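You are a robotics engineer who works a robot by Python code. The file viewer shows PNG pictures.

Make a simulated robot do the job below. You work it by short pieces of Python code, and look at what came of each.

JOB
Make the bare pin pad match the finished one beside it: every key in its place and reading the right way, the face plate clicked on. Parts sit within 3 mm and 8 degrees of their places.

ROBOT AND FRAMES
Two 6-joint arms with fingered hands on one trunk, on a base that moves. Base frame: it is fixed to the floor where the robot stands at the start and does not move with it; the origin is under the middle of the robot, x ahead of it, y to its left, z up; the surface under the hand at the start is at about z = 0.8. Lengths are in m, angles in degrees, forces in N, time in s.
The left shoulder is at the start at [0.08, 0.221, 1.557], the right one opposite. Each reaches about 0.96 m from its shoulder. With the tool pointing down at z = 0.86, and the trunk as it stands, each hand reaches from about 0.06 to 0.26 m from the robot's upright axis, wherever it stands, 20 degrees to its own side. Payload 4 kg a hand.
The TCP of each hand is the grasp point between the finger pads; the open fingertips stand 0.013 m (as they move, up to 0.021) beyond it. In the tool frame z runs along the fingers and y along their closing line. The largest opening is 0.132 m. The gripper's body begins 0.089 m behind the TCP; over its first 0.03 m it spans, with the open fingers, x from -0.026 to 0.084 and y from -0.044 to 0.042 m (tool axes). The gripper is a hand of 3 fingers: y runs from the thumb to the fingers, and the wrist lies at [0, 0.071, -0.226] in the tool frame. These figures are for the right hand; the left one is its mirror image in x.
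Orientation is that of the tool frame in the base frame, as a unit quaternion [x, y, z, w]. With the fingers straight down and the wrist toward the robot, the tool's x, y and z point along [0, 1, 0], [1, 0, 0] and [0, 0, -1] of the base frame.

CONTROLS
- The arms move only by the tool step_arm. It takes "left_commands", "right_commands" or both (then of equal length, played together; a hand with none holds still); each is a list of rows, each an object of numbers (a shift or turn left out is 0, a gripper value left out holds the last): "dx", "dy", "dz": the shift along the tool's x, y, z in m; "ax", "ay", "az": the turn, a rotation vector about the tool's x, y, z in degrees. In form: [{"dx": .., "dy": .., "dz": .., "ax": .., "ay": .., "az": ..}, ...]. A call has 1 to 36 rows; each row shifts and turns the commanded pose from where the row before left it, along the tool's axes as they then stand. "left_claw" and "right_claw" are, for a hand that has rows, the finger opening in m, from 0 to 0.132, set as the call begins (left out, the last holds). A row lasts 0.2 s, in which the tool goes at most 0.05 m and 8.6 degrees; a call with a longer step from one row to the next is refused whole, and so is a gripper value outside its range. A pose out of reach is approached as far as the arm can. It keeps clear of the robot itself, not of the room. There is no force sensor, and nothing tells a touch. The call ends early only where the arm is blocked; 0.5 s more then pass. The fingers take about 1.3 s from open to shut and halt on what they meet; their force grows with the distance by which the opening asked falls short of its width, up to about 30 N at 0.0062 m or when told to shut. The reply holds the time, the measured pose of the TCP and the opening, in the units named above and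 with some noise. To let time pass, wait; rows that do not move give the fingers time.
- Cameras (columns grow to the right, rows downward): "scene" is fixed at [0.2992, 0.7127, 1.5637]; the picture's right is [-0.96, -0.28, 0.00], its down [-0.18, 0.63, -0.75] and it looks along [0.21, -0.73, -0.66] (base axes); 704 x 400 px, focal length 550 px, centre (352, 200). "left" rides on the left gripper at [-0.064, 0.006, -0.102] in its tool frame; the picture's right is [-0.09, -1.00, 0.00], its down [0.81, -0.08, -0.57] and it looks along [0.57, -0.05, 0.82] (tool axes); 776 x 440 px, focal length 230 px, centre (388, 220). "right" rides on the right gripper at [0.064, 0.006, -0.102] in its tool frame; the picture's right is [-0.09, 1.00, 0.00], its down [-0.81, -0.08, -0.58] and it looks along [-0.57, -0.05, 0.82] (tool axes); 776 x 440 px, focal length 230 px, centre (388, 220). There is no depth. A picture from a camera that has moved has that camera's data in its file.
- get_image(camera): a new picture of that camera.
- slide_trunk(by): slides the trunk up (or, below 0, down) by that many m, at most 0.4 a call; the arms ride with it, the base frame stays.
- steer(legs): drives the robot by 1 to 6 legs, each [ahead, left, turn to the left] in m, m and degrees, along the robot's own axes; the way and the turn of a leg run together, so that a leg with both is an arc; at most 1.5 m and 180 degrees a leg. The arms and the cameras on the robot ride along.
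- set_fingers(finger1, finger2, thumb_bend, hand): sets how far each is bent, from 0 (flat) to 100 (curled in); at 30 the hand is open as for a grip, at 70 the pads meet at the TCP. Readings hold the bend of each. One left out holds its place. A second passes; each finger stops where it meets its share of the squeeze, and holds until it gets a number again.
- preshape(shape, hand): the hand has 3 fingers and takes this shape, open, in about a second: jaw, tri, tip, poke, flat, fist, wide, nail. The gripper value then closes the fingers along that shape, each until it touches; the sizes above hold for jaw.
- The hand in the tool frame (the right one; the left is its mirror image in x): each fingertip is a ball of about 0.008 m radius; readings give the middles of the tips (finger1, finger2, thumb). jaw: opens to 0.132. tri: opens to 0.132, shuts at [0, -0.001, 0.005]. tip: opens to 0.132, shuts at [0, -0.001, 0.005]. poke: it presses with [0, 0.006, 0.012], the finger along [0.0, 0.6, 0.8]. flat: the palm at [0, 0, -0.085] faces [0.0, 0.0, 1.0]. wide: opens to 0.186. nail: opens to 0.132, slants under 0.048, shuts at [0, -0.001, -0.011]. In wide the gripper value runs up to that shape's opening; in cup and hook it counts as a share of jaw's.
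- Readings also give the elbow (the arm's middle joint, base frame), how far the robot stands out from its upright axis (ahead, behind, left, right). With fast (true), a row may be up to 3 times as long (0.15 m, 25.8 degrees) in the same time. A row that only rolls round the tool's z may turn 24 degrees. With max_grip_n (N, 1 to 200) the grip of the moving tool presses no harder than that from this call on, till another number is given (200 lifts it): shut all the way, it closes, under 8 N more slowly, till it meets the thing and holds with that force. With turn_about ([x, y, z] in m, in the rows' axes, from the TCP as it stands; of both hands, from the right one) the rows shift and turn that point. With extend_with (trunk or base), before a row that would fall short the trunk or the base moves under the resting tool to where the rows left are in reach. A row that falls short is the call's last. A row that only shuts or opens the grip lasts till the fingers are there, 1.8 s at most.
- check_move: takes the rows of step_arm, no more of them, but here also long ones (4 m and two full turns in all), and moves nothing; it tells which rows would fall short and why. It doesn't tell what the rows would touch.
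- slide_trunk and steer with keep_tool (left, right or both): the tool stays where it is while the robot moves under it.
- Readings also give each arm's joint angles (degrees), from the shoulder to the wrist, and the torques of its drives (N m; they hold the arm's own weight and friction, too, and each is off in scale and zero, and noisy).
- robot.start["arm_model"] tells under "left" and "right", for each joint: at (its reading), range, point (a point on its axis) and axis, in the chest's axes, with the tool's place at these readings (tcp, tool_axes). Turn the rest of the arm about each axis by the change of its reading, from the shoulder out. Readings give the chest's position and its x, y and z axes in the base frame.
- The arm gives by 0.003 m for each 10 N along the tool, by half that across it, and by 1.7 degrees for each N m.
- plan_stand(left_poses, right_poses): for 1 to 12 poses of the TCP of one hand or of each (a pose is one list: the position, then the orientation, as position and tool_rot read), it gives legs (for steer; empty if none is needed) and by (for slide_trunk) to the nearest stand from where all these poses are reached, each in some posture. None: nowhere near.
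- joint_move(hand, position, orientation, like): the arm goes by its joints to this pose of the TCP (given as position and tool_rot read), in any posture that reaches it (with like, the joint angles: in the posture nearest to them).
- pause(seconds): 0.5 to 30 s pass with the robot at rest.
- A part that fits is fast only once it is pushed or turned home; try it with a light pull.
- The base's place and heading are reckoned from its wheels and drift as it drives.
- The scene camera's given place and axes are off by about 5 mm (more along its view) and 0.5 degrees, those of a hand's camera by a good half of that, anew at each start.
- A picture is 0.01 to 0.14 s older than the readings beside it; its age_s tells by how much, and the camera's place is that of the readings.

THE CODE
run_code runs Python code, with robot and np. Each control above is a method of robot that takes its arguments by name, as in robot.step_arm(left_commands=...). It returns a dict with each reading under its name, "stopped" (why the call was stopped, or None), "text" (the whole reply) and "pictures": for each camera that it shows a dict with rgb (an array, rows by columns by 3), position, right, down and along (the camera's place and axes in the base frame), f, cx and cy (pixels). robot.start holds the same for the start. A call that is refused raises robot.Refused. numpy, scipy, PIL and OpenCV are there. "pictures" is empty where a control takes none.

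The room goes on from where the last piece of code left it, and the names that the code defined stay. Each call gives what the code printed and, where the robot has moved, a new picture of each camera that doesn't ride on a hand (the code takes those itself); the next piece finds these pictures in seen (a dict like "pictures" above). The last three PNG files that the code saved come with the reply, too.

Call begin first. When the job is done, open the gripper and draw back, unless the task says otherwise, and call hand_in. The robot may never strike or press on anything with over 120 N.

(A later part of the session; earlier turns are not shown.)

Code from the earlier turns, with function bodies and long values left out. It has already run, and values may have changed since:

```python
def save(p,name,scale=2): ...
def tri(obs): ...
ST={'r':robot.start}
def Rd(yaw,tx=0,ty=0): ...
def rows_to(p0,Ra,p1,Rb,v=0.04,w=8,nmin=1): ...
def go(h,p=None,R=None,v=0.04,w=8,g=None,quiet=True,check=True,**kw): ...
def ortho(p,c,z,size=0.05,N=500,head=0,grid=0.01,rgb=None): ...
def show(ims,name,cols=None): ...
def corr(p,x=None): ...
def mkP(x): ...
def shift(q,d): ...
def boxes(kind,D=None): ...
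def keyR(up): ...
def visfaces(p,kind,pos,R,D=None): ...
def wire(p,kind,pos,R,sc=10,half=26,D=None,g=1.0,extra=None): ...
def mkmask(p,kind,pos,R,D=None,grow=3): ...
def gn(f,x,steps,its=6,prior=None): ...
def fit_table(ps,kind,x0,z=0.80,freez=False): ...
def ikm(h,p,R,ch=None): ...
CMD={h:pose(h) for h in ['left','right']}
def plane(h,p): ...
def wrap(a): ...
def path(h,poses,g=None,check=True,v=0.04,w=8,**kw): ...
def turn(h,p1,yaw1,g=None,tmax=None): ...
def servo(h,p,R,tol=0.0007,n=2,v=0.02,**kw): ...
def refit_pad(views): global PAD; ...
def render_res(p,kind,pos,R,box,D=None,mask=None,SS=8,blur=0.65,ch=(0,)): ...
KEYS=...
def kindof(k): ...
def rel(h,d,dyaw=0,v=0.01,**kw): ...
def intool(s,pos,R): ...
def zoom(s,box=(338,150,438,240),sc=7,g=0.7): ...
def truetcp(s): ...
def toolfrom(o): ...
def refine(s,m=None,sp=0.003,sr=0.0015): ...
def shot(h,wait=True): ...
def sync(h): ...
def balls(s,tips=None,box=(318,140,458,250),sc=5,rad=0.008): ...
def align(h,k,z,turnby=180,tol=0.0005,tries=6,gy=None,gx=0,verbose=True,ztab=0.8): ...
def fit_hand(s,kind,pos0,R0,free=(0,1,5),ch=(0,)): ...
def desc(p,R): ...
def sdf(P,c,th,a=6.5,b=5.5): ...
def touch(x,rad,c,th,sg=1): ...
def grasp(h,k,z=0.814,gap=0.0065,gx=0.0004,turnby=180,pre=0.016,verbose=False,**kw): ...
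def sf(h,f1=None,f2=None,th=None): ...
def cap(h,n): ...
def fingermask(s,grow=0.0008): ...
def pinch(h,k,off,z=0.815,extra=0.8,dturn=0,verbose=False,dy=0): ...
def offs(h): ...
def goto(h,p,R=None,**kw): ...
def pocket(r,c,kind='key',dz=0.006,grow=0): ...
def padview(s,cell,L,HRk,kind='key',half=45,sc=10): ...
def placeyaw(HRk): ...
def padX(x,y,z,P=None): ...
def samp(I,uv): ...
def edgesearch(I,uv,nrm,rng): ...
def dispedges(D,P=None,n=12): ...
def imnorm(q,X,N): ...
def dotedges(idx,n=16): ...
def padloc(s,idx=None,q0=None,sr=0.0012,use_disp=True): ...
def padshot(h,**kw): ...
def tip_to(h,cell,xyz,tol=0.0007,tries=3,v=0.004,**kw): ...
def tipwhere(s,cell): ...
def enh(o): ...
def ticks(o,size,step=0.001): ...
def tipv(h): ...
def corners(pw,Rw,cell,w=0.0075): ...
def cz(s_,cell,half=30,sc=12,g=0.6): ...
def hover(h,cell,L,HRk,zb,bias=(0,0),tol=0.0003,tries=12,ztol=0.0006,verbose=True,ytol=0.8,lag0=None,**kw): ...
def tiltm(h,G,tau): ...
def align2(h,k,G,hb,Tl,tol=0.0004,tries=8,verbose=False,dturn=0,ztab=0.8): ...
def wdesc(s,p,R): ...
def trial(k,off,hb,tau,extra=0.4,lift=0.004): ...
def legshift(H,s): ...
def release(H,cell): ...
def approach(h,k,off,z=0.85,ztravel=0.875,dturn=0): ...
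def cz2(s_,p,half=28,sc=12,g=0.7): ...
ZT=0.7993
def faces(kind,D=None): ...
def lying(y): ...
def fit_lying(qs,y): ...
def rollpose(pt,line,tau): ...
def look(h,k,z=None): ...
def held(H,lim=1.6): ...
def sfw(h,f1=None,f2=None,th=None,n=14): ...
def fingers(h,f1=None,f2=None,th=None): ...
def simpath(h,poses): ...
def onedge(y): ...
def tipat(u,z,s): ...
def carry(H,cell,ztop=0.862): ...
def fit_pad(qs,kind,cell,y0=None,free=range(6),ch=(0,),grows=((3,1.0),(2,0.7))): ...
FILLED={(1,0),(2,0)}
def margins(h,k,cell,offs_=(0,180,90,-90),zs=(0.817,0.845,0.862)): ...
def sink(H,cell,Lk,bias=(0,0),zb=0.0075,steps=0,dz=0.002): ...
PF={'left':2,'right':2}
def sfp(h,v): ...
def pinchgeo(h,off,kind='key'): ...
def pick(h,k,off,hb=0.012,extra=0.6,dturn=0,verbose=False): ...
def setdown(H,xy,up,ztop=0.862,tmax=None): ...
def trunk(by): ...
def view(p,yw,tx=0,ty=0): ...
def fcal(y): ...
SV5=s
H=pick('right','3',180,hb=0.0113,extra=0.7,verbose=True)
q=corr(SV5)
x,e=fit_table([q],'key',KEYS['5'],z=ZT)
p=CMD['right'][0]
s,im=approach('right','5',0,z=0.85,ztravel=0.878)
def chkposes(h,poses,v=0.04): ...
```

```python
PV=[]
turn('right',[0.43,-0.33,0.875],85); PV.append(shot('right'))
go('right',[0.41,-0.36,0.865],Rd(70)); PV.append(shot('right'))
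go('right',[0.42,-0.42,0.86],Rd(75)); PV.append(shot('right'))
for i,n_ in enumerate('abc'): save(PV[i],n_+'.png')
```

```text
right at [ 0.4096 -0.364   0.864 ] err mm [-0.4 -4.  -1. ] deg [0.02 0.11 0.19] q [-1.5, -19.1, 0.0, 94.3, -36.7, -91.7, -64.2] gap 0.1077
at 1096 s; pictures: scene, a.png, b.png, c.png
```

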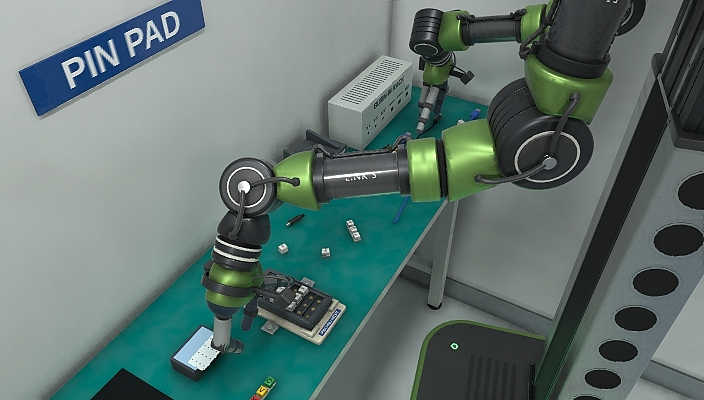

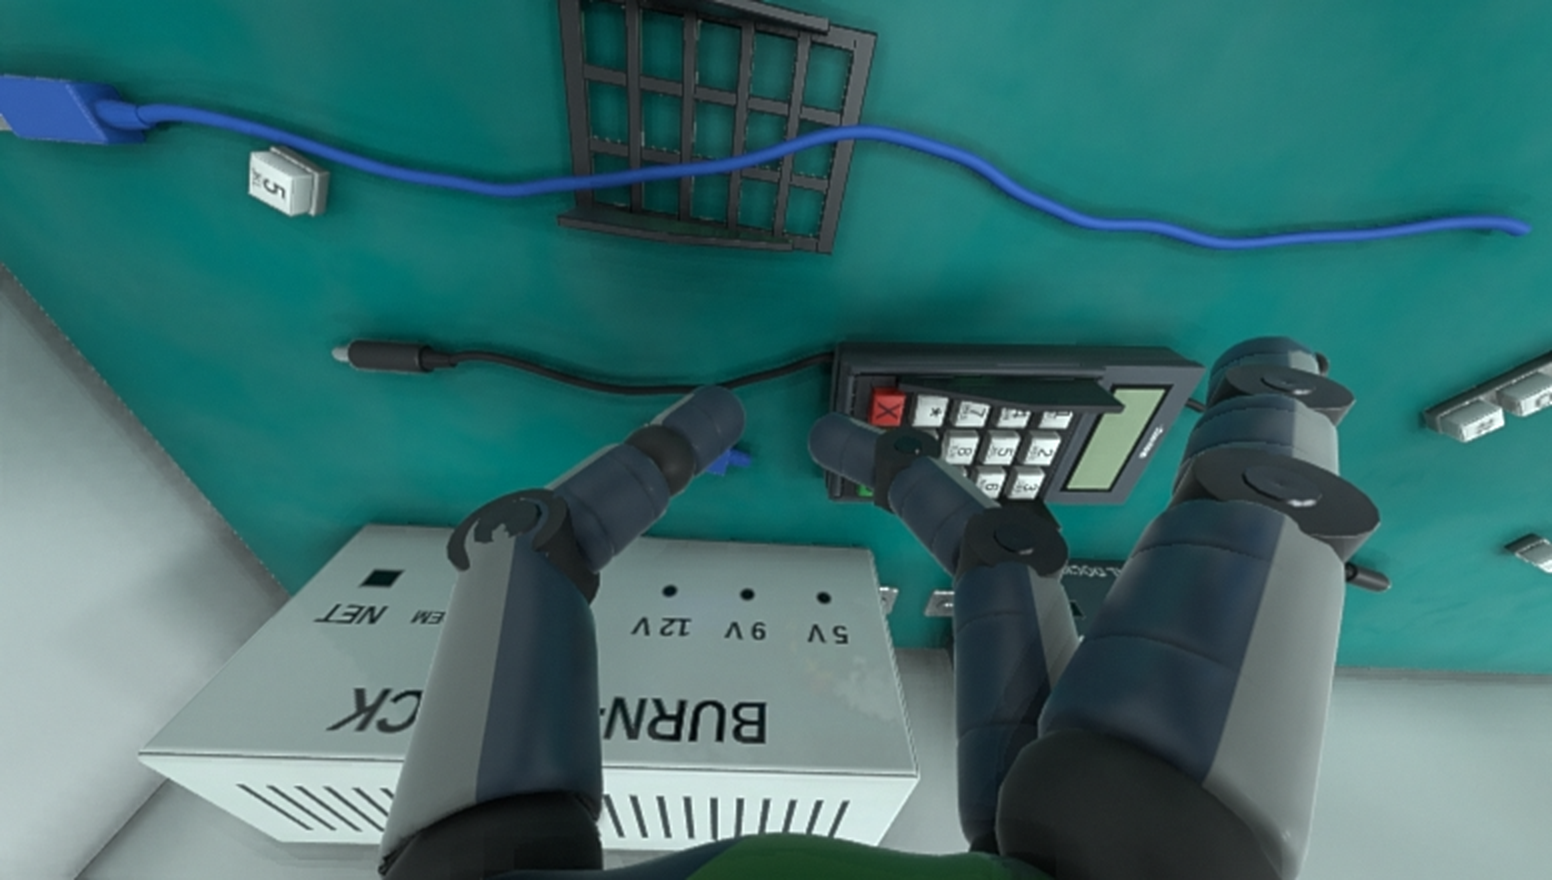

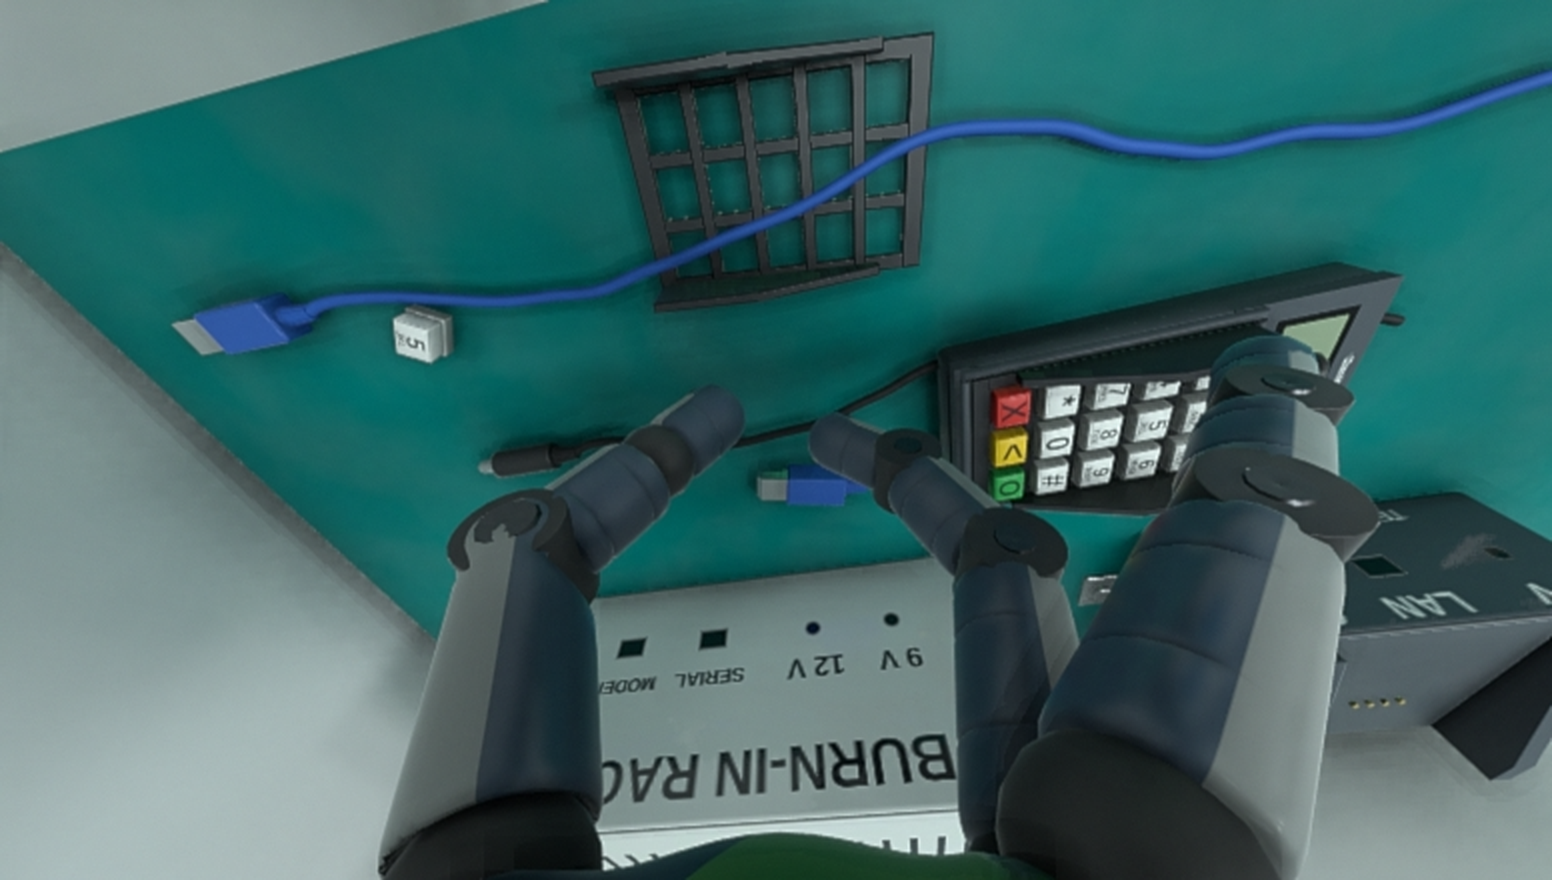

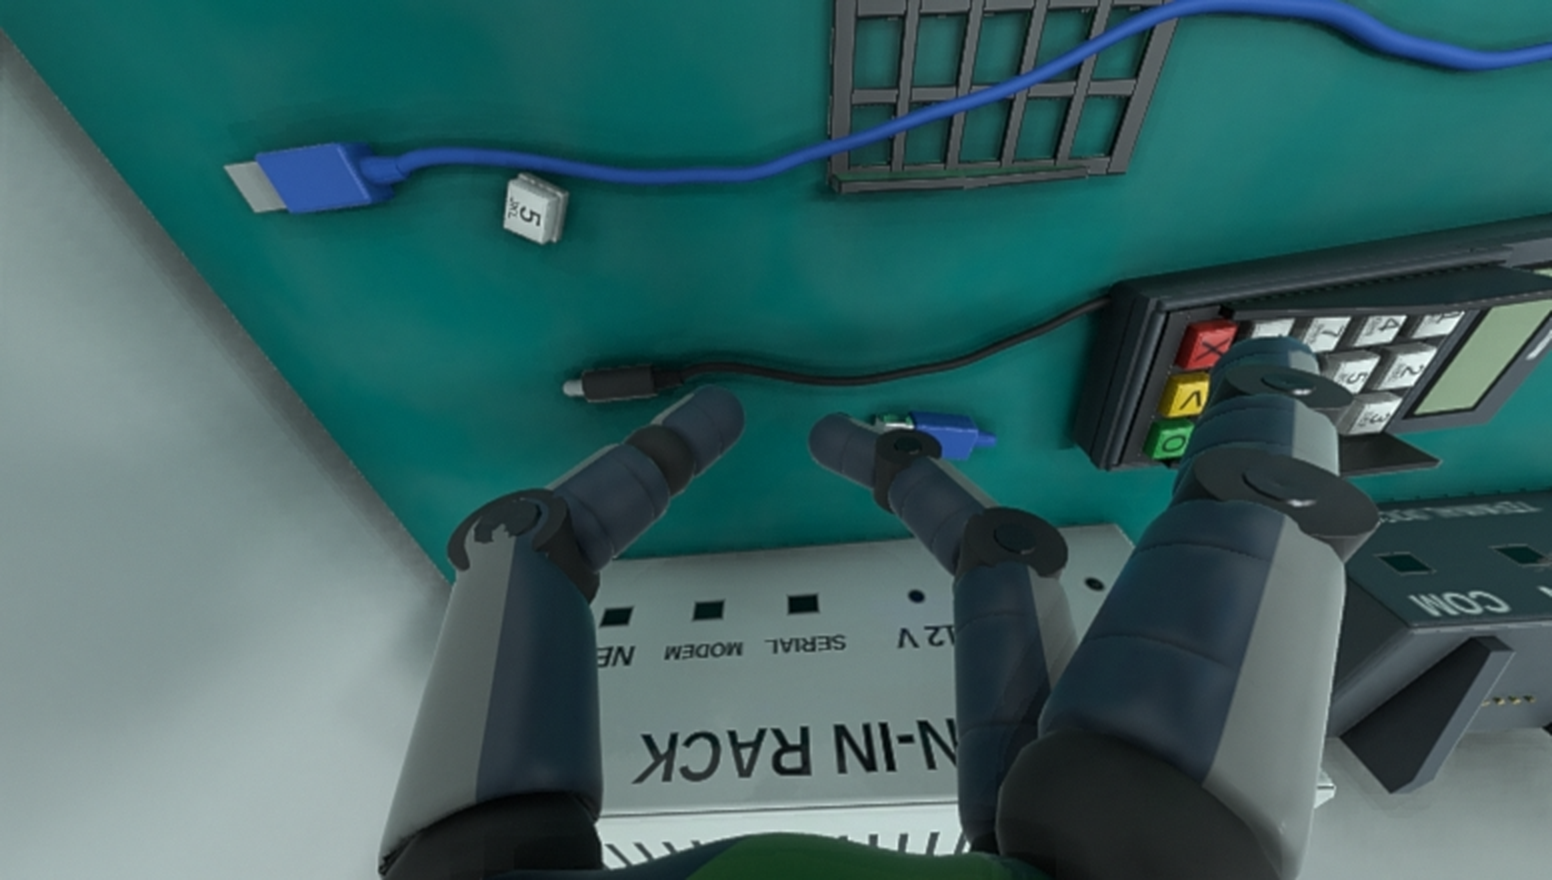

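```python
X_,r_=tri([(corr(PV[0]),279.5,111),(corr(PV[1]),327.5,153.5),(corr(PV[2]),417.5,95)]); print('wing corner',X_,r_)
go('right',[0.40,-0.45,0.865],Rd(40))
fingers('right',None,0,None); r=fingers('right',64.5,None,64.5); PF['right']=1; print(r['right_bend'],r['right_fingertips'])
go('right',[0.385,-0.465,0.85],Rd(25))
s,im=approach('right','5',0,z=0.838,ztravel=0.845)
save(s,'a.png'); show([im],'b.png')
```

```text
wing corner [ 0.3801 -0.3912  0.8175] [array([-0.3398, -0.8708]), array([0.9442, 1.1685]), array([-0.4891, -0.6477])]
[64.0, 0.0, 64.0] [[0.0119, 0.0185, 0.0043], [-0.012, 0.1028, -0.0115], [-0.0004, -0.0187, 0.0044]]
found 5 [ 0.3555 -0.4764 44.7988  0.7993] 5.8 [35.7, -11.8, 0.0, 83.5, -31.9, -96.4, -51.5]
at 1108 s; pictures: scene, a.png, b.png
```

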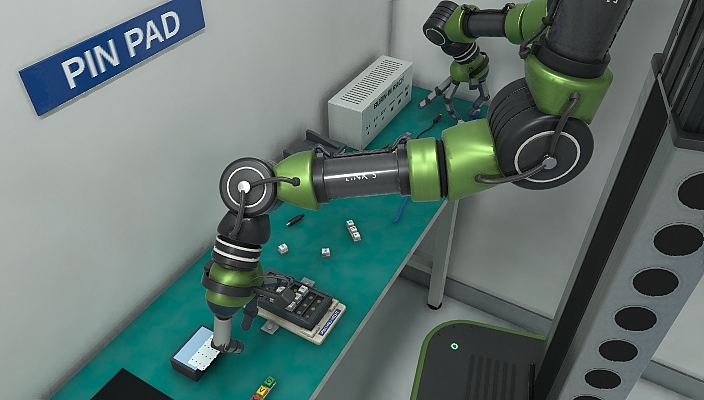

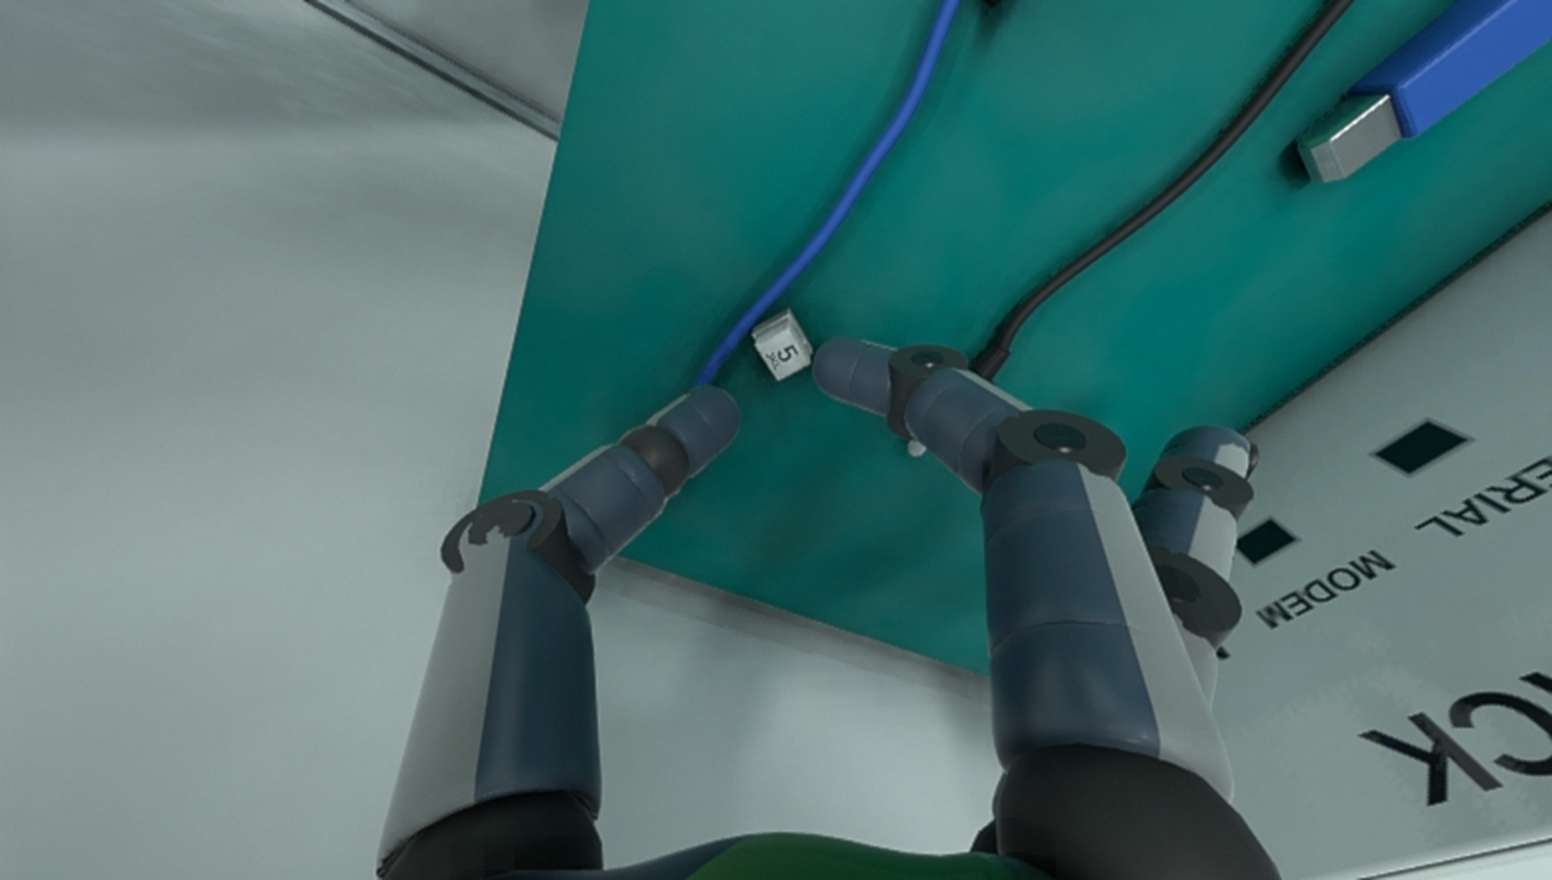

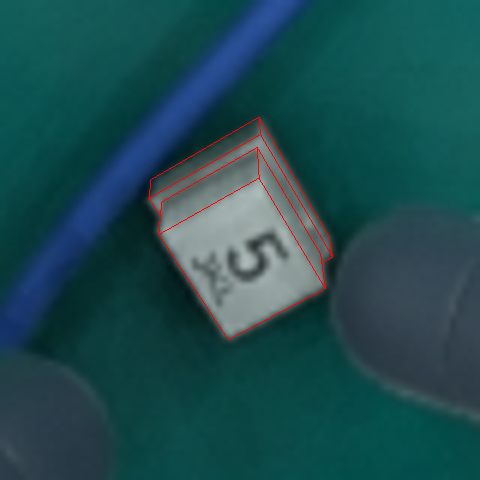

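```python
H=pick('right','5',0,hb=0.0117,extra=0.7,verbose=True)
show([zoom(H['s'],(328,130,448,240),5),zoom(H['s1'],(328,130,448,240),5)],'a.png'); print(H['ok'],H['s1']['tcp'],H['s1']['tips'])
```

```text
align 5 [ 0.3555 -0.4763 44.5989] 6.9 [  1.76   2.64 -19.82] 0.2
right at [ 0.3583 -0.4839  0.8366] err mm [-1.  -3.6 -1.4] deg [0.13 0.19 0.03] q [35.1, -11.7, 0.0, 83.5, -31.7, -96.7, -51.1] gap 0.021
right at [ 0.3565 -0.4842  0.8177] err mm [-2.8 -3.9 -0.5] deg [0.13 0.19 0.03] q [35.3, -10.4, 0.0, 78.6, -31.6, -93.6, -49.3] gap 0.021
  align 5 [ 0.3559 -0.4761 44.3585] 6.1 [ 0.8   0.52 -0.33] 0.4
right at [ 0.3569 -0.4819  0.816 ] err mm [-3.2 -2.2 -1.9] deg [ 0.13  0.19 -0.06] q [34.9, -10.3, 0.0, 78.5, -31.4, -93.8, -49.0] gap 0.021
  align 5 [ 0.3552 -0.4762 44.0164] 5.0 [-0.65 -0.75 -0.01] 0.6
  align 5 [ 0.3549 -0.4765 44.0995] 4.7 [-0.66 -0.73 -0.03] 0.6
  align 5 [ 0.3557 -0.4764 44.4551] 6.0 [ 0.2   0.52 -0.04] 0.4
  align 5 [ 0.3552 -0.4764 43.7972] 5.5 [-0.44 -0.05  0.02] 0.8
  align 5 [ 0.3554 -0.4762 44.3919] 6.9 [ 0.93 -0.14 -0.21] 0.3
  align 5 [ 0.3562 -0.4758 44.2026] 5.9 [ 0.06 -0.01 -0.5 ] 0.5
picked 5 pos [ 6.4  0.2 17.9] up 24.8 lean x 0.1 y -0.1 aligned to [ 0.06 -0.01 -0.5 ] shift [ 0.02 -0.26] 0.97
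True [ 0.358  -0.4825  0.8227] [[ 0.0113  0.0127  0.0043]
 [-0.012   0.1028 -0.0115]
 [ 0.0005 -0.013   0.0035]]
at 1122 s; pictures: scene, a.png
```

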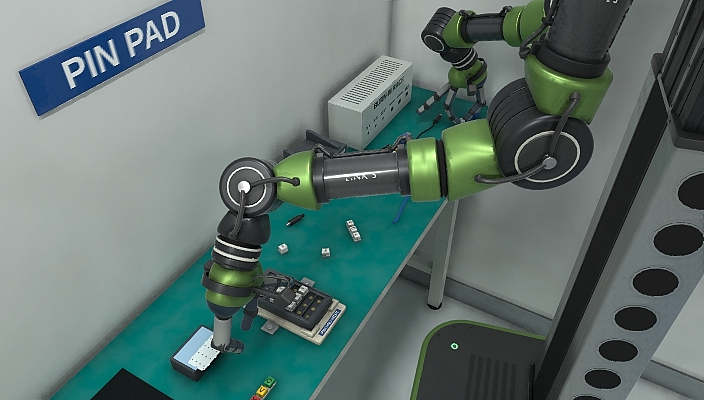

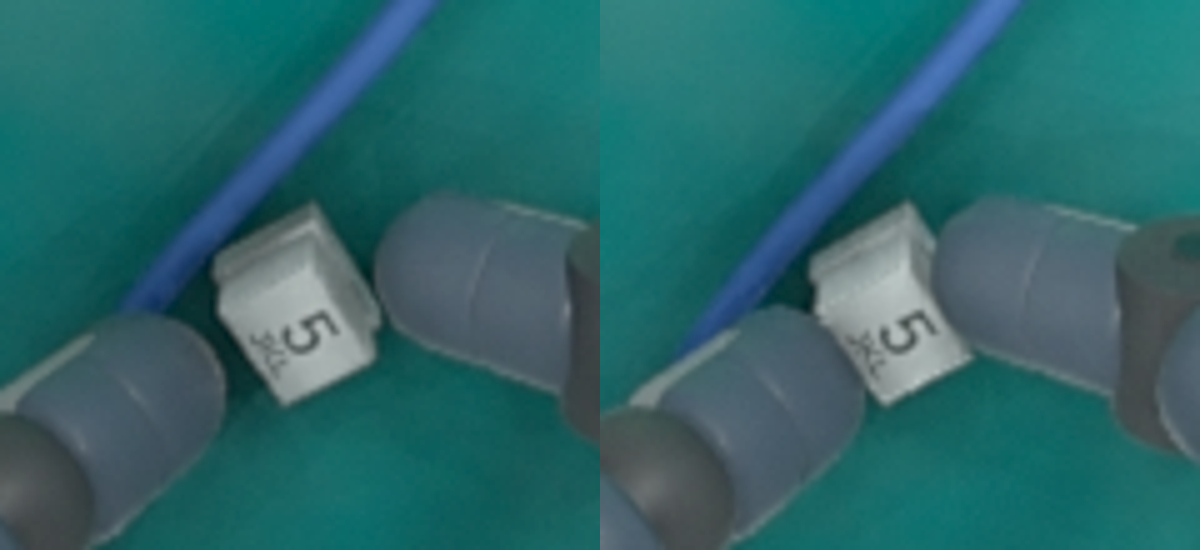

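```python
print([round(ikm('right',[0.49,0.05,0.84],Rd(yw))[2]) for yw in range(90,-80,-20)])
p=CMD['right'][0]; go('right',[p[0],p[1],0.845],v=0.01); held(H)
path('right',[([0.39,-0.46,0.853],Rd(35)),([0.42,-0.40,0.866],Rd(70)),([0.43,-0.30,0.87],Rd(90))],v=0.03); held(H)
turn('right',[0.47,-0.10,0.864],105); held(H)
turn('right',[0.49,0.03,0.842],80); held(H)
turn('right',[0.49,0.04,0.84],-20,tmax=0); held(H)
im=setdown(H,(0.485,0.05),-45,ztop=0.836,tmax=0); show([im],'a.png')
```

```text
[10, 10, 10, 10, 10, 23, 35, 44, 54]
  held [ 0.08 -0.25] 0.97
  held [ 0.02 -0.2 ] 0.96
  held [-0.03 -0.26] 0.95
  held [-0.04 -0.16] 0.95
Traceback (most recent call last):
  File "code132", line 7, in <module>
    turn('right',[0.49,0.04,0.84],-20,tmax=0); held(H)
    ~~~~^^^^^^^^^^^^^^^^^^^^^^^^^^^^^^^^^^^^^
  File "code24", line 36, in turn
    if not ok: raise Stop('no turn %s %s %s'%(p,rel,q))
               ^^^^^^^^^^^^^^^^^^^^^^^^^^^^^^^^^^^^^^^^
Stop: no turn [0.49   0.0313 0.8417] 18.097080070699363 [-51.0442  38.9661   0.      12.1144  -9.7964 -88.9482 -11.9897]
at 1133 s; pictures: scene
```

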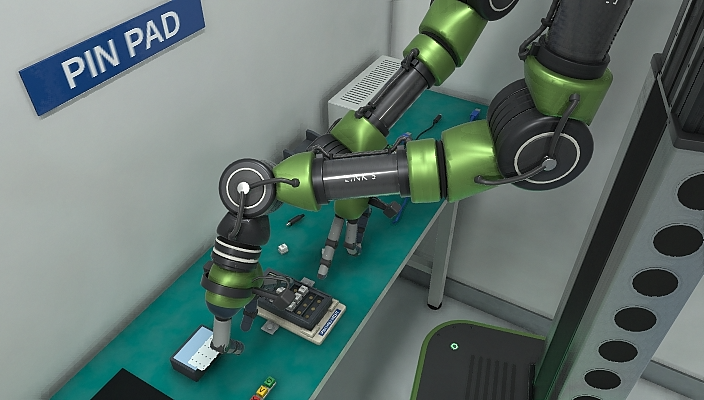

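```python
def mm(h,p,yw):
    q,e,m=ikm(h,p,Rd(yw)); return int(m) if e<1e-3 else -99
print([mm('right',[0.49,-0.03,0.843],yw) for yw in range(90,-80,-20)],[mm('right',[0.485,0.04,0.817],yw) for yw in (-50,-70,-90)],[mm('right',[0.475,0.02,0.817],yw) for yw in (-50,-70,-90)])
go('right',[0.49,-0.03,0.844],v=0.02)
turn('right',[0.49,-0.03,0.844],-50,tmax=0); held(H)
im=setdown(H,(0.485,0.04),-50,ztop=0.84,tmax=0); show([im],'a.png')
```

```text
[16, 12, 10, 10, 13, 17, 25, 35, 46] [40, 48, 53] [44, 53, 58]
  held [ 0.01 -0.1 ] 0.97
  held [ 0.01 -0.1 ] 0.98
right at [0.4765 0.0352 0.8241] err mm [-2.3 -3.3 -1.1] deg [-0.23 -0.03 -0.03] q [-42.4, 9.3, 0.0, 58.2, 43.7, -55.6, 95.7] gap 0.0123
set down 5 [  0.482    0.0379 -48.282    0.7993] 8.8
at 1148 s; pictures: scene, a.png
```

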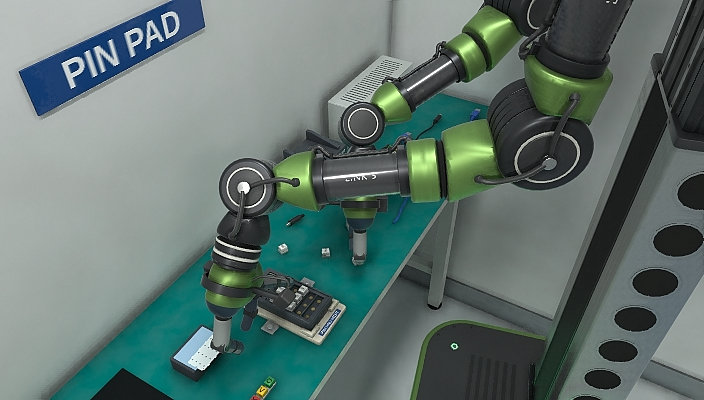

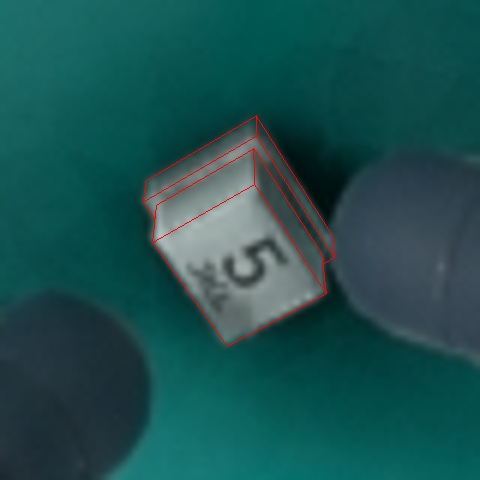

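```python
p=CMD['right'][0]; go('right',[p[0],p[1],0.87],v=0.02)
turn('right',[0.45,-0.27,0.92],-105)
s,im=approach('left','3',0,z=0.84,ztravel=0.866)
H=pick('left','3',0,hb=0.0118,extra=0.6)
assert H['ok']
s=carry(H,(0,2))
p_,R_,e_,im2=fit_hand(s,'key',H['p'],H['R']); print(desc(p_,R_),round(e_,1))
show([im,zoom(H['s'],(328,150,448,260),5),im2],'a.png')
```

```text
left at [0.5375 0.0367 0.8447] err mm [ 0.1 -1.3  4.7] deg [-0.   -0.11 -0.06] q [-27.5, 3.1, 0.0, 69.6, -36.4, -90.5, -61.5] gap 0.11
found 3 [  0.5448   0.0364 -68.5469   0.7993] 4.9 [-27.5, 3.2, 0.0, 69.5, -36.4, -90.5, -61.5]
picked 3 pos [ 6.26  0.21 17.69] up 24.8 lean x 0.1 y -0.1 aligned to [-0.18 -0.06 -0.19] shift [-0.04  0.28] 0.96
  held [-0.04  0.28] 0.96
  held [-0.1   0.28] 0.94
over (0, 2) shift [-0.1   0.28] 0.94 q [-5.8, 12.1, 0.0, 60.0, -21.6, -105.5, -33.1]
pos [ 6.26  0.54 17.69] up 25.8 lean x 0.1 y -0.1 11.2
at 1174 s; pictures: scene, a.png
```

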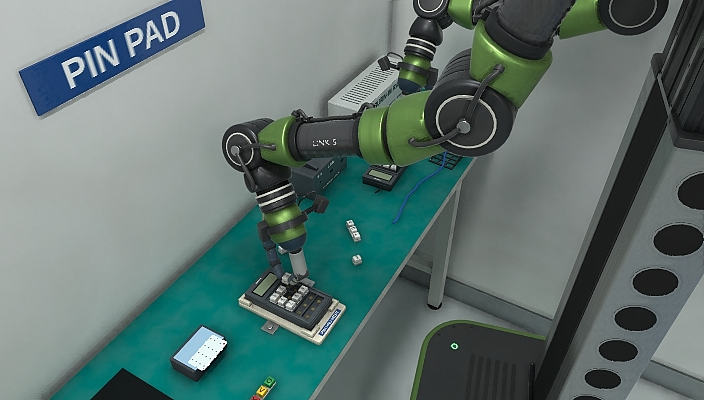

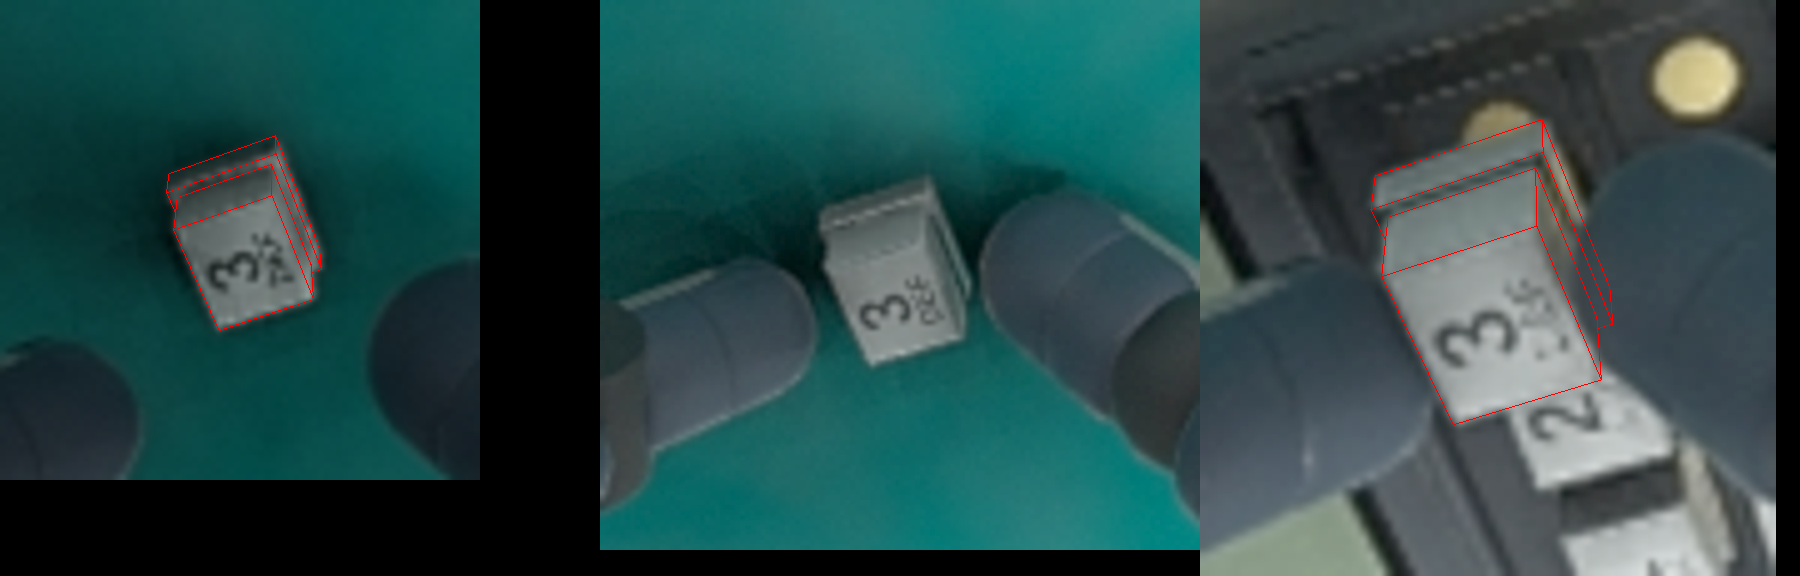

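```python
Lk=np.array([0.0062,0.0003,0.0175])
s=sink(H,(0,2),Lk,bias=(-0.0003,-0.0003),zb=0.0073)
FILLED.add((0,2)); ims,ss=release(H,(0,2)); show(ims,'a.png')
```

```text
hover right/up/z [-0.17 -0.61 -7.26] yaw 0 lag 0.0 158 0.16 
  hover right/up/z [-0.57  0.61 -0.81] yaw 0 lag 0.8 146 0.16 
  hover right/up/z [-0.41 -0.47 -0.28] yaw 0 lag 0.9 150 0.14 
  hover right/up/z [-0.38  1.01  0.44] yaw 0 lag 0.3 146 0.2 
  hover right/up/z [-0.14 -0.57 -0.34] yaw 0 lag 0.8 150 0.16 
  hover right/up/z [-0.48 -0.5  -0.58] yaw 0 lag 1.3 149 0.13 
  hover right/up/z [0.09 0.05 0.06] yaw 0 lag 1.1 149 0.13 
lined up True [-0.1   0.28] 0.95
seated? right/up/z [0.2  0.18 0.22] turn [0.  0.  0.8] 6.1
at 1185 s; pictures: scene, a.png
```

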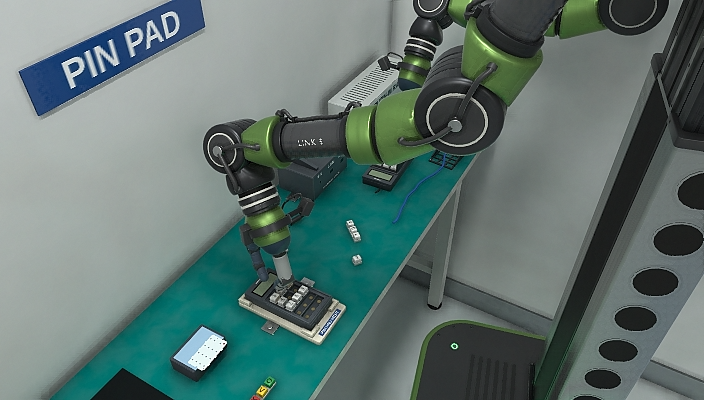

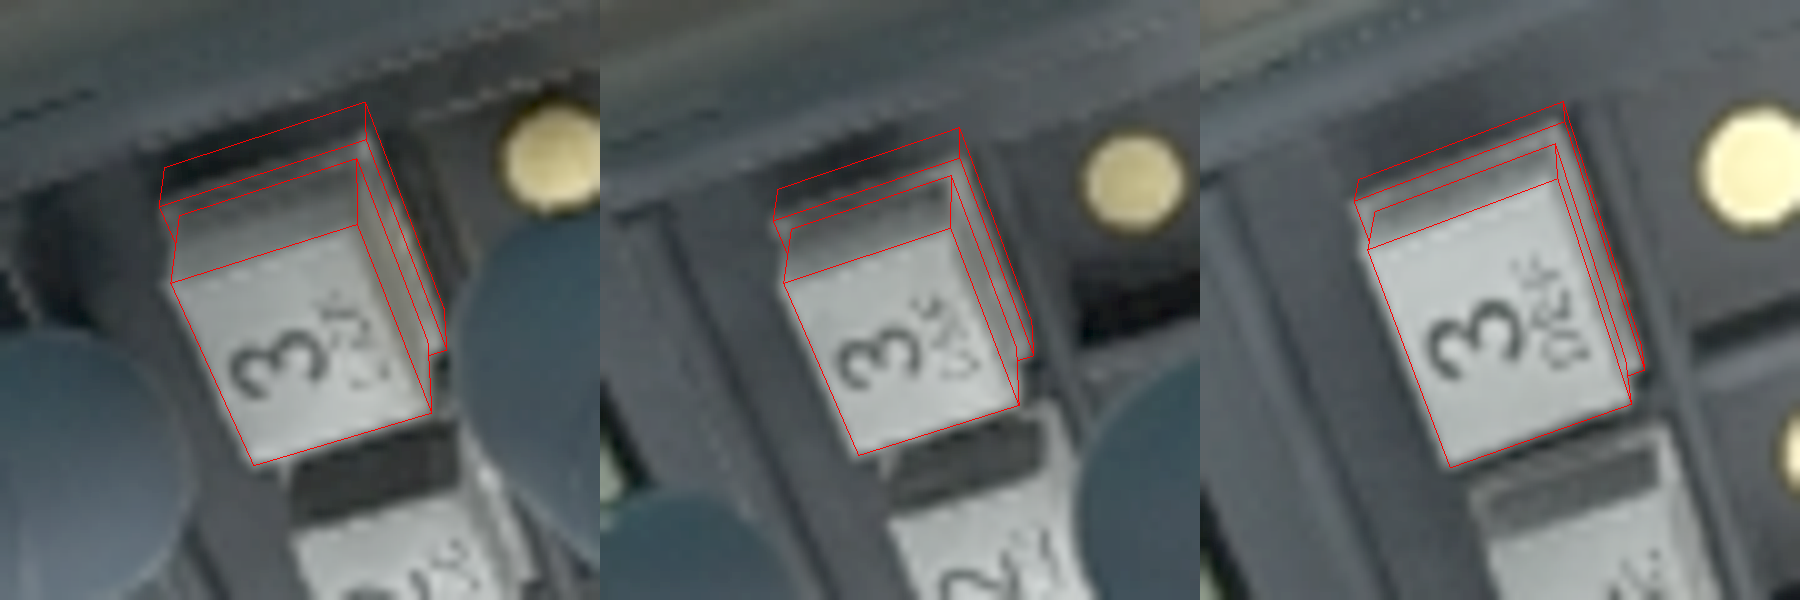

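```python
print(ST['r']['left_bend'])
s,im=approach('left','6',-90,z=0.84,ztravel=0.864)
H=pick('left','6',-90,hb=0.0119,extra=0.7)
assert H['ok']
s=carry(H,(1,2))
p_,R_,e_,im2=fit_hand(s,'key',H['p'],H['R']); print(desc(p_,R_),round(e_,1))
show([im,zoom(H['s'],(328,150,448,260),5),im2],'a.png'); save(s,'b.png')
```

```text
[0.0, 66.0, 66.0]
found 6 [  0.6251   0.0492 -37.5028   0.7993] 5.3 [-18.6, 4.2, 0.0, 67.9, -39.0, -49.9, -111.4]
picked 6 pos [ 6.01  0.21 17.38] up 114.0 lean x 0.0 y -0.1 aligned to [-0.25  0.34  0.21] shift [-0.23 -0.41] 0.97
  held [-0.23 -0.41] 0.97
  held [-0.24 -0.47] 0.97
over (1, 2) shift [-0.23 -0.41] 0.97 q [-7.9, -6.9, 0.0, 82.5, -40.2, -59.1, -104.5]
pos [ 5.96 -0.17 17.38] up 115.2 lean x 0.0 y -0.1 9.8
at 1209 s; pictures: scene, a.png, b.png
```

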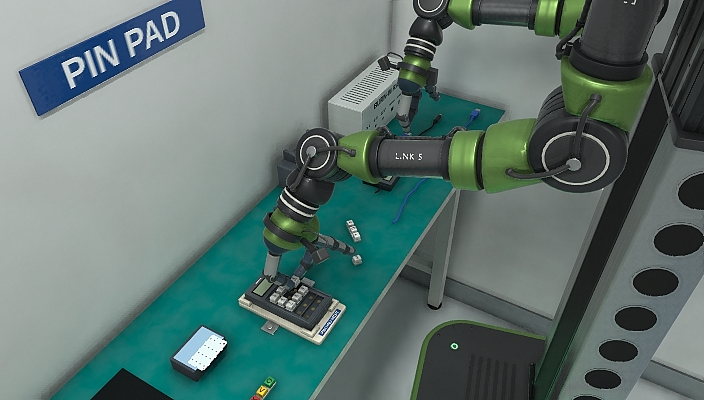

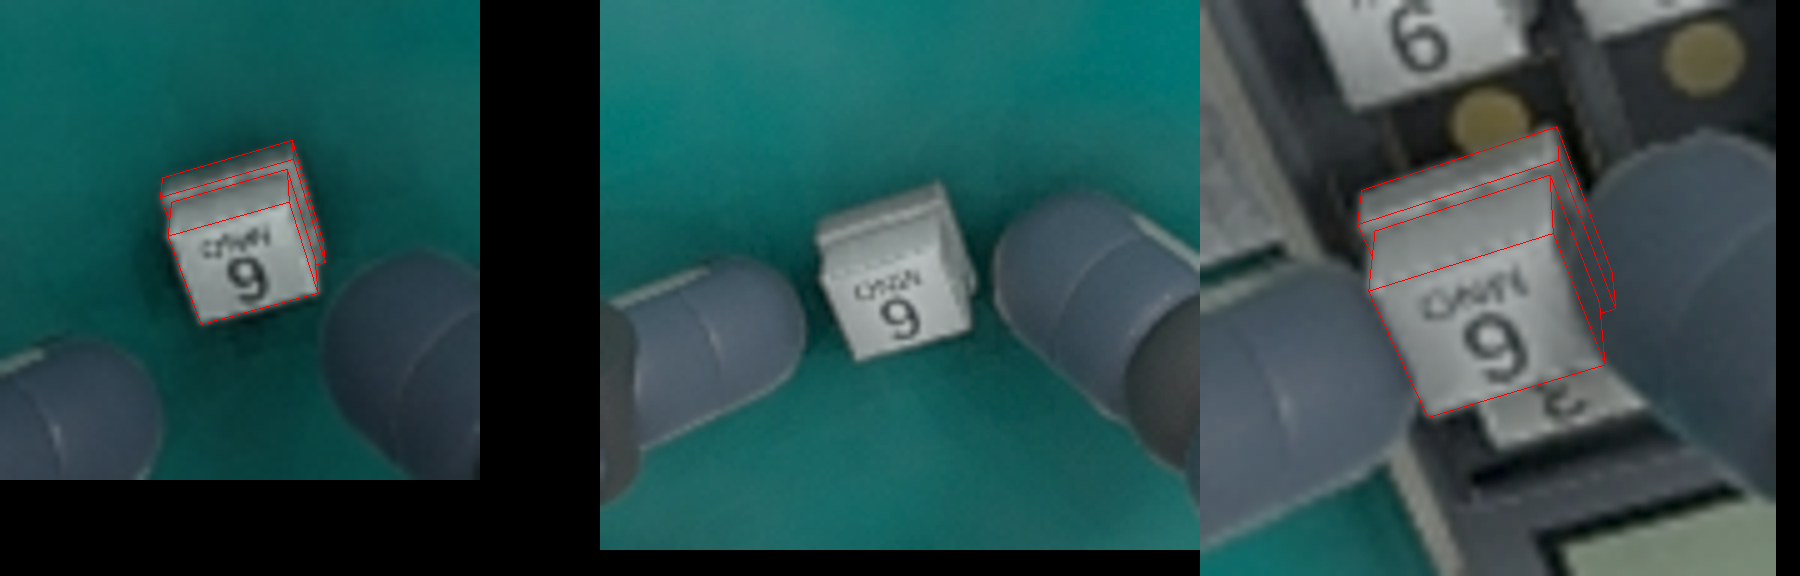

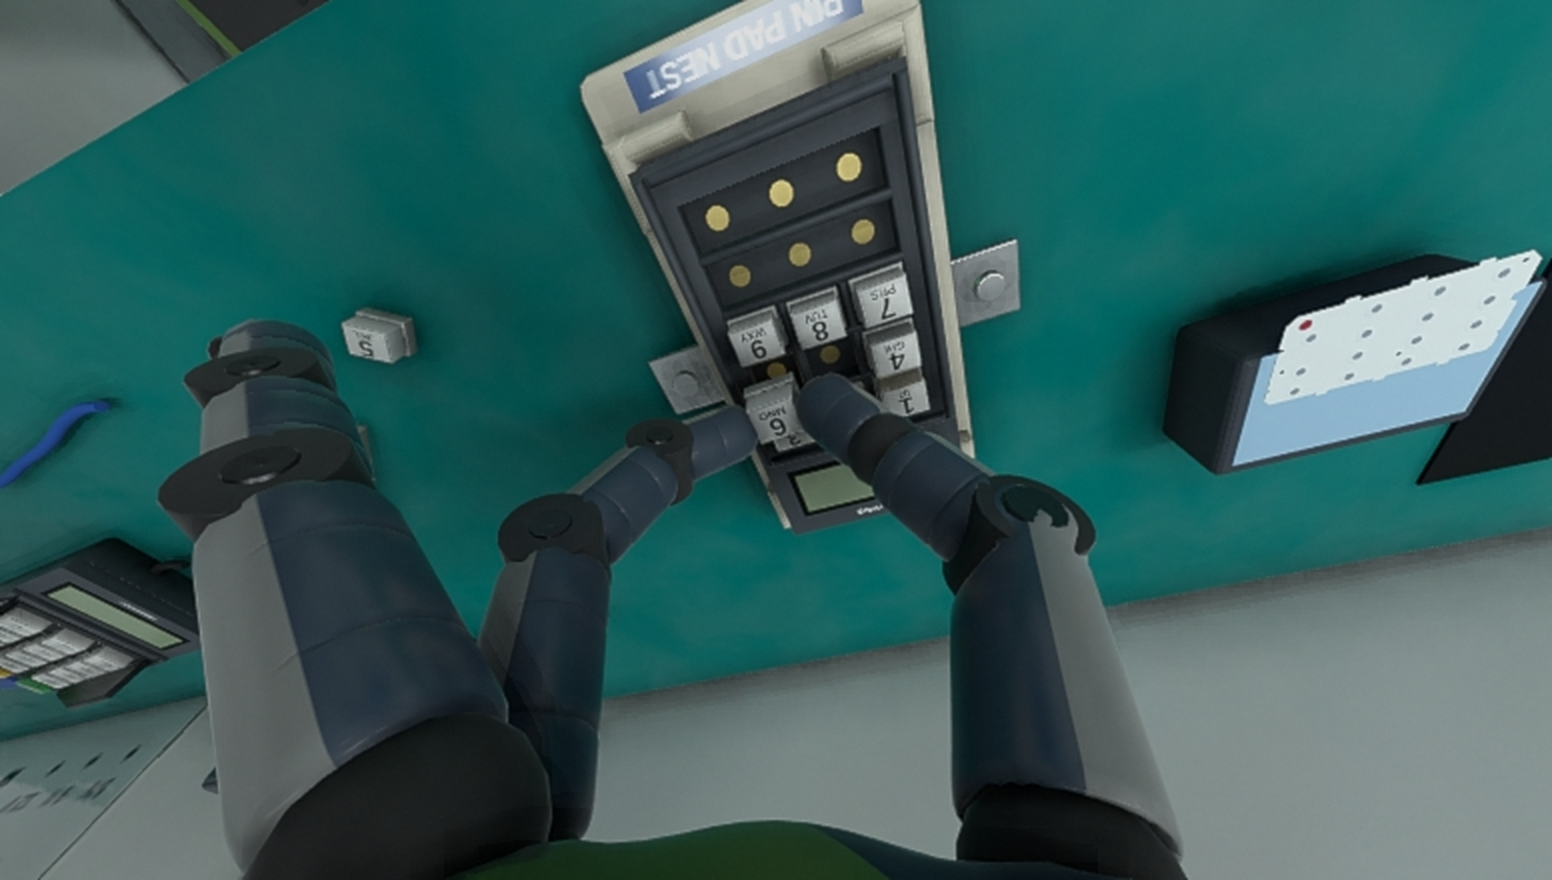

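```python
Lk=np.array([0.0060,0.0000,0.0174])
s=sink(H,(1,2),Lk,bias=(-0.0003,0),zb=0.0074)
FILLED.add((1,2)); ims,ss=release(H,(1,2)); show(ims,'a.png')
```

```text
hover right/up/z [-0.81  0.14 -9.61] yaw 0 lag 1.0 153 0.15 
  hover right/up/z [1.   0.03 0.69] yaw 0 lag 0.3 141 0.16 
  hover right/up/z [ 0.57 -0.04  0.1 ] yaw 0 lag 0.4 142 0.21 
  hover right/up/z [-0.31  0.84 -0.35] yaw 0 lag 0.8 142 0.2 
  hover right/up/z [-0.13  0.03  0.21] yaw 0 lag 0.5 142 0.17 
lined up True [-0.24 -0.47] 0.97
left at [0.5824 0.1334 0.8668] err mm [2.4 1.2 3.5] deg [ 0.14 -0.29 -0.27] q [-10.4, -3.1, 0.0, 80.3, -40.1, -61.9, -103.5] gap 0.1071
seated? right/up/z [ 0.13 -0.23  0.47] turn [ 0.   0.  -0.1] 14.1
at 1219 s; pictures: scene, a.png
```

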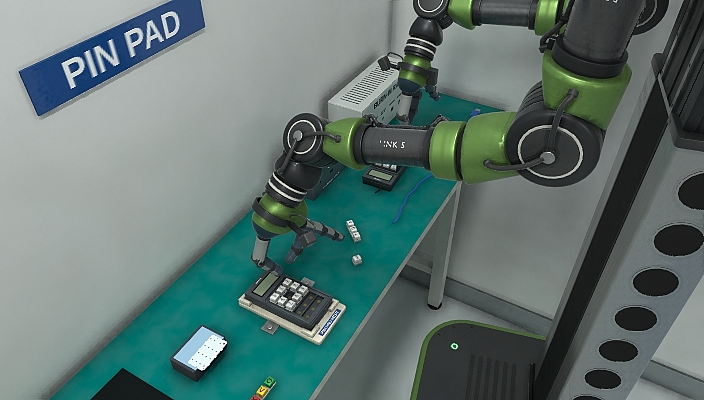

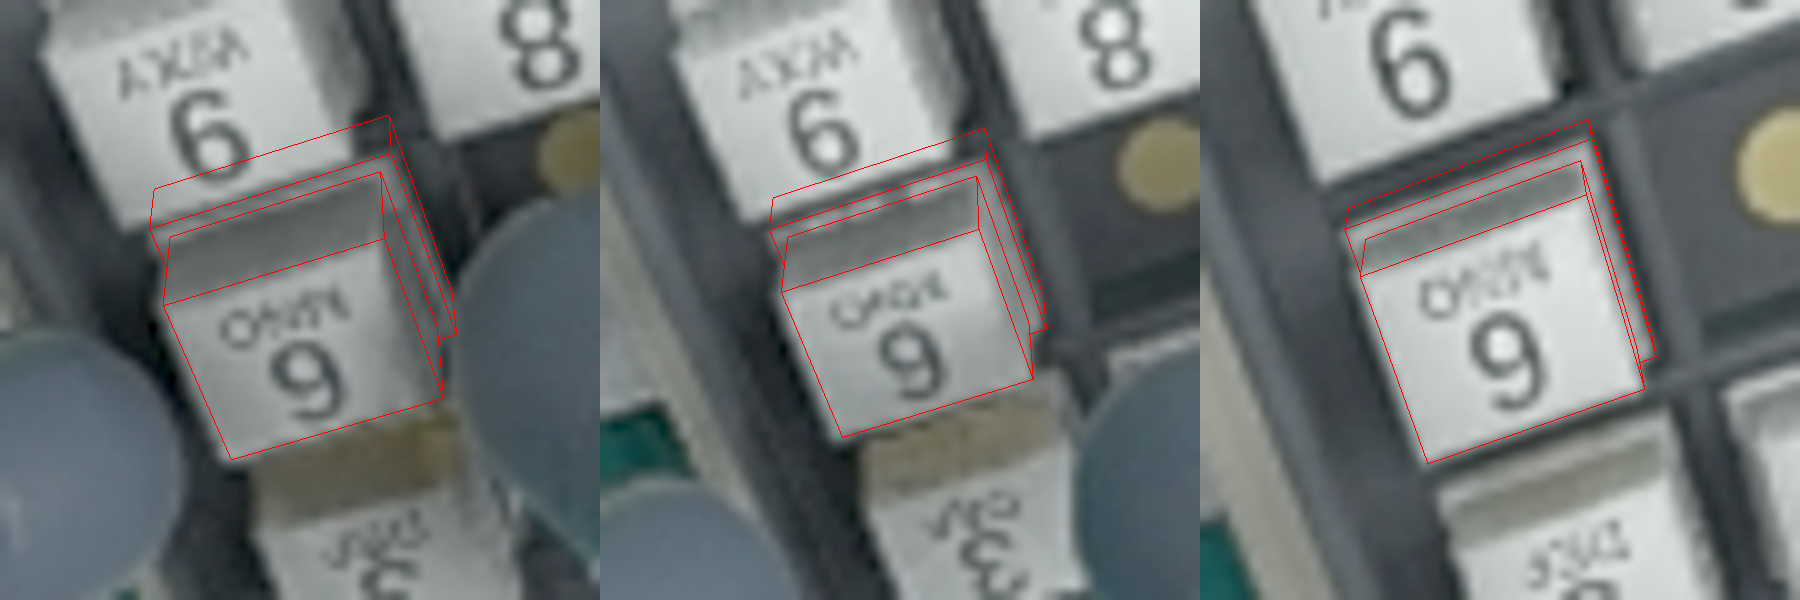

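```python
s,im=approach('left','5',0,z=0.84,ztravel=0.862)
H=pick('left','5',0,hb=0.012,extra=0.55)
assert H['ok']
s=carry(H,(1,1))
p_,R_,e_,im2=fit_hand(s,'key',H['p'],H['R']); print(desc(p_,R_),round(e_,1))
p_,R_,e_,im3=fit_hand(H['s1'],'key',H['p'],H['R']); print(desc(p_,R_),round(e_,1))
show([im,im3,im2],'a.png')
```

```text
found 5 [  0.4825   0.0376 -49.2913   0.7993] 5.2 [-30.2, -2.2, 0.0, 75.5, -27.3, -102.7, -42.4]
left at [0.476  0.0377 0.8165] err mm [-0.8  1.   3.6] deg [-0.01 -0.42 -0.08] q [-29.9, 0.1, 0.0, 67.8, -27.2, -97.8, -41.3] gap 0.1081
left at [0.4772 0.0376 0.8174] err mm [-0.8  1.4  4.2] deg [-0.01 -0.42 -0.08] q [-29.6, 0.2, 0.0, 67.9, -27.3, -97.7, -41.6] gap 0.1081
left at [0.4768 0.0356 0.8172] err mm [-0.2 -0.1  3.4] deg [-0.01 -0.42 -0.08] q [-29.9, 0.2, 0.0, 67.9, -27.2, -97.9, -41.4] gap 0.1081
picked 5 pos [ 6.3  -0.45 17.31] up 25.6 lean x -0.1 y -0.1 aligned to [-0.32  0.51  0.39] shift [0.69 1.13] 0.99
  held [0.74 0.96] 0.99
  held [0.75 1.02] 0.94
over (1, 1) shift [0.74 0.96] 0.94 q [-3.3, 9.6, 0.0, 63.5, -23.7, -105.2, -36.6]
pos [ 5.26 -0.89 17.31] up 45.2 lean x -0.1 y -0.1 11.7
pos [ 7.04  0.56 17.31] up 25.5 lean x -0.1 y -0.1 5.4
at 1241 s; pictures: scene, a.png
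```

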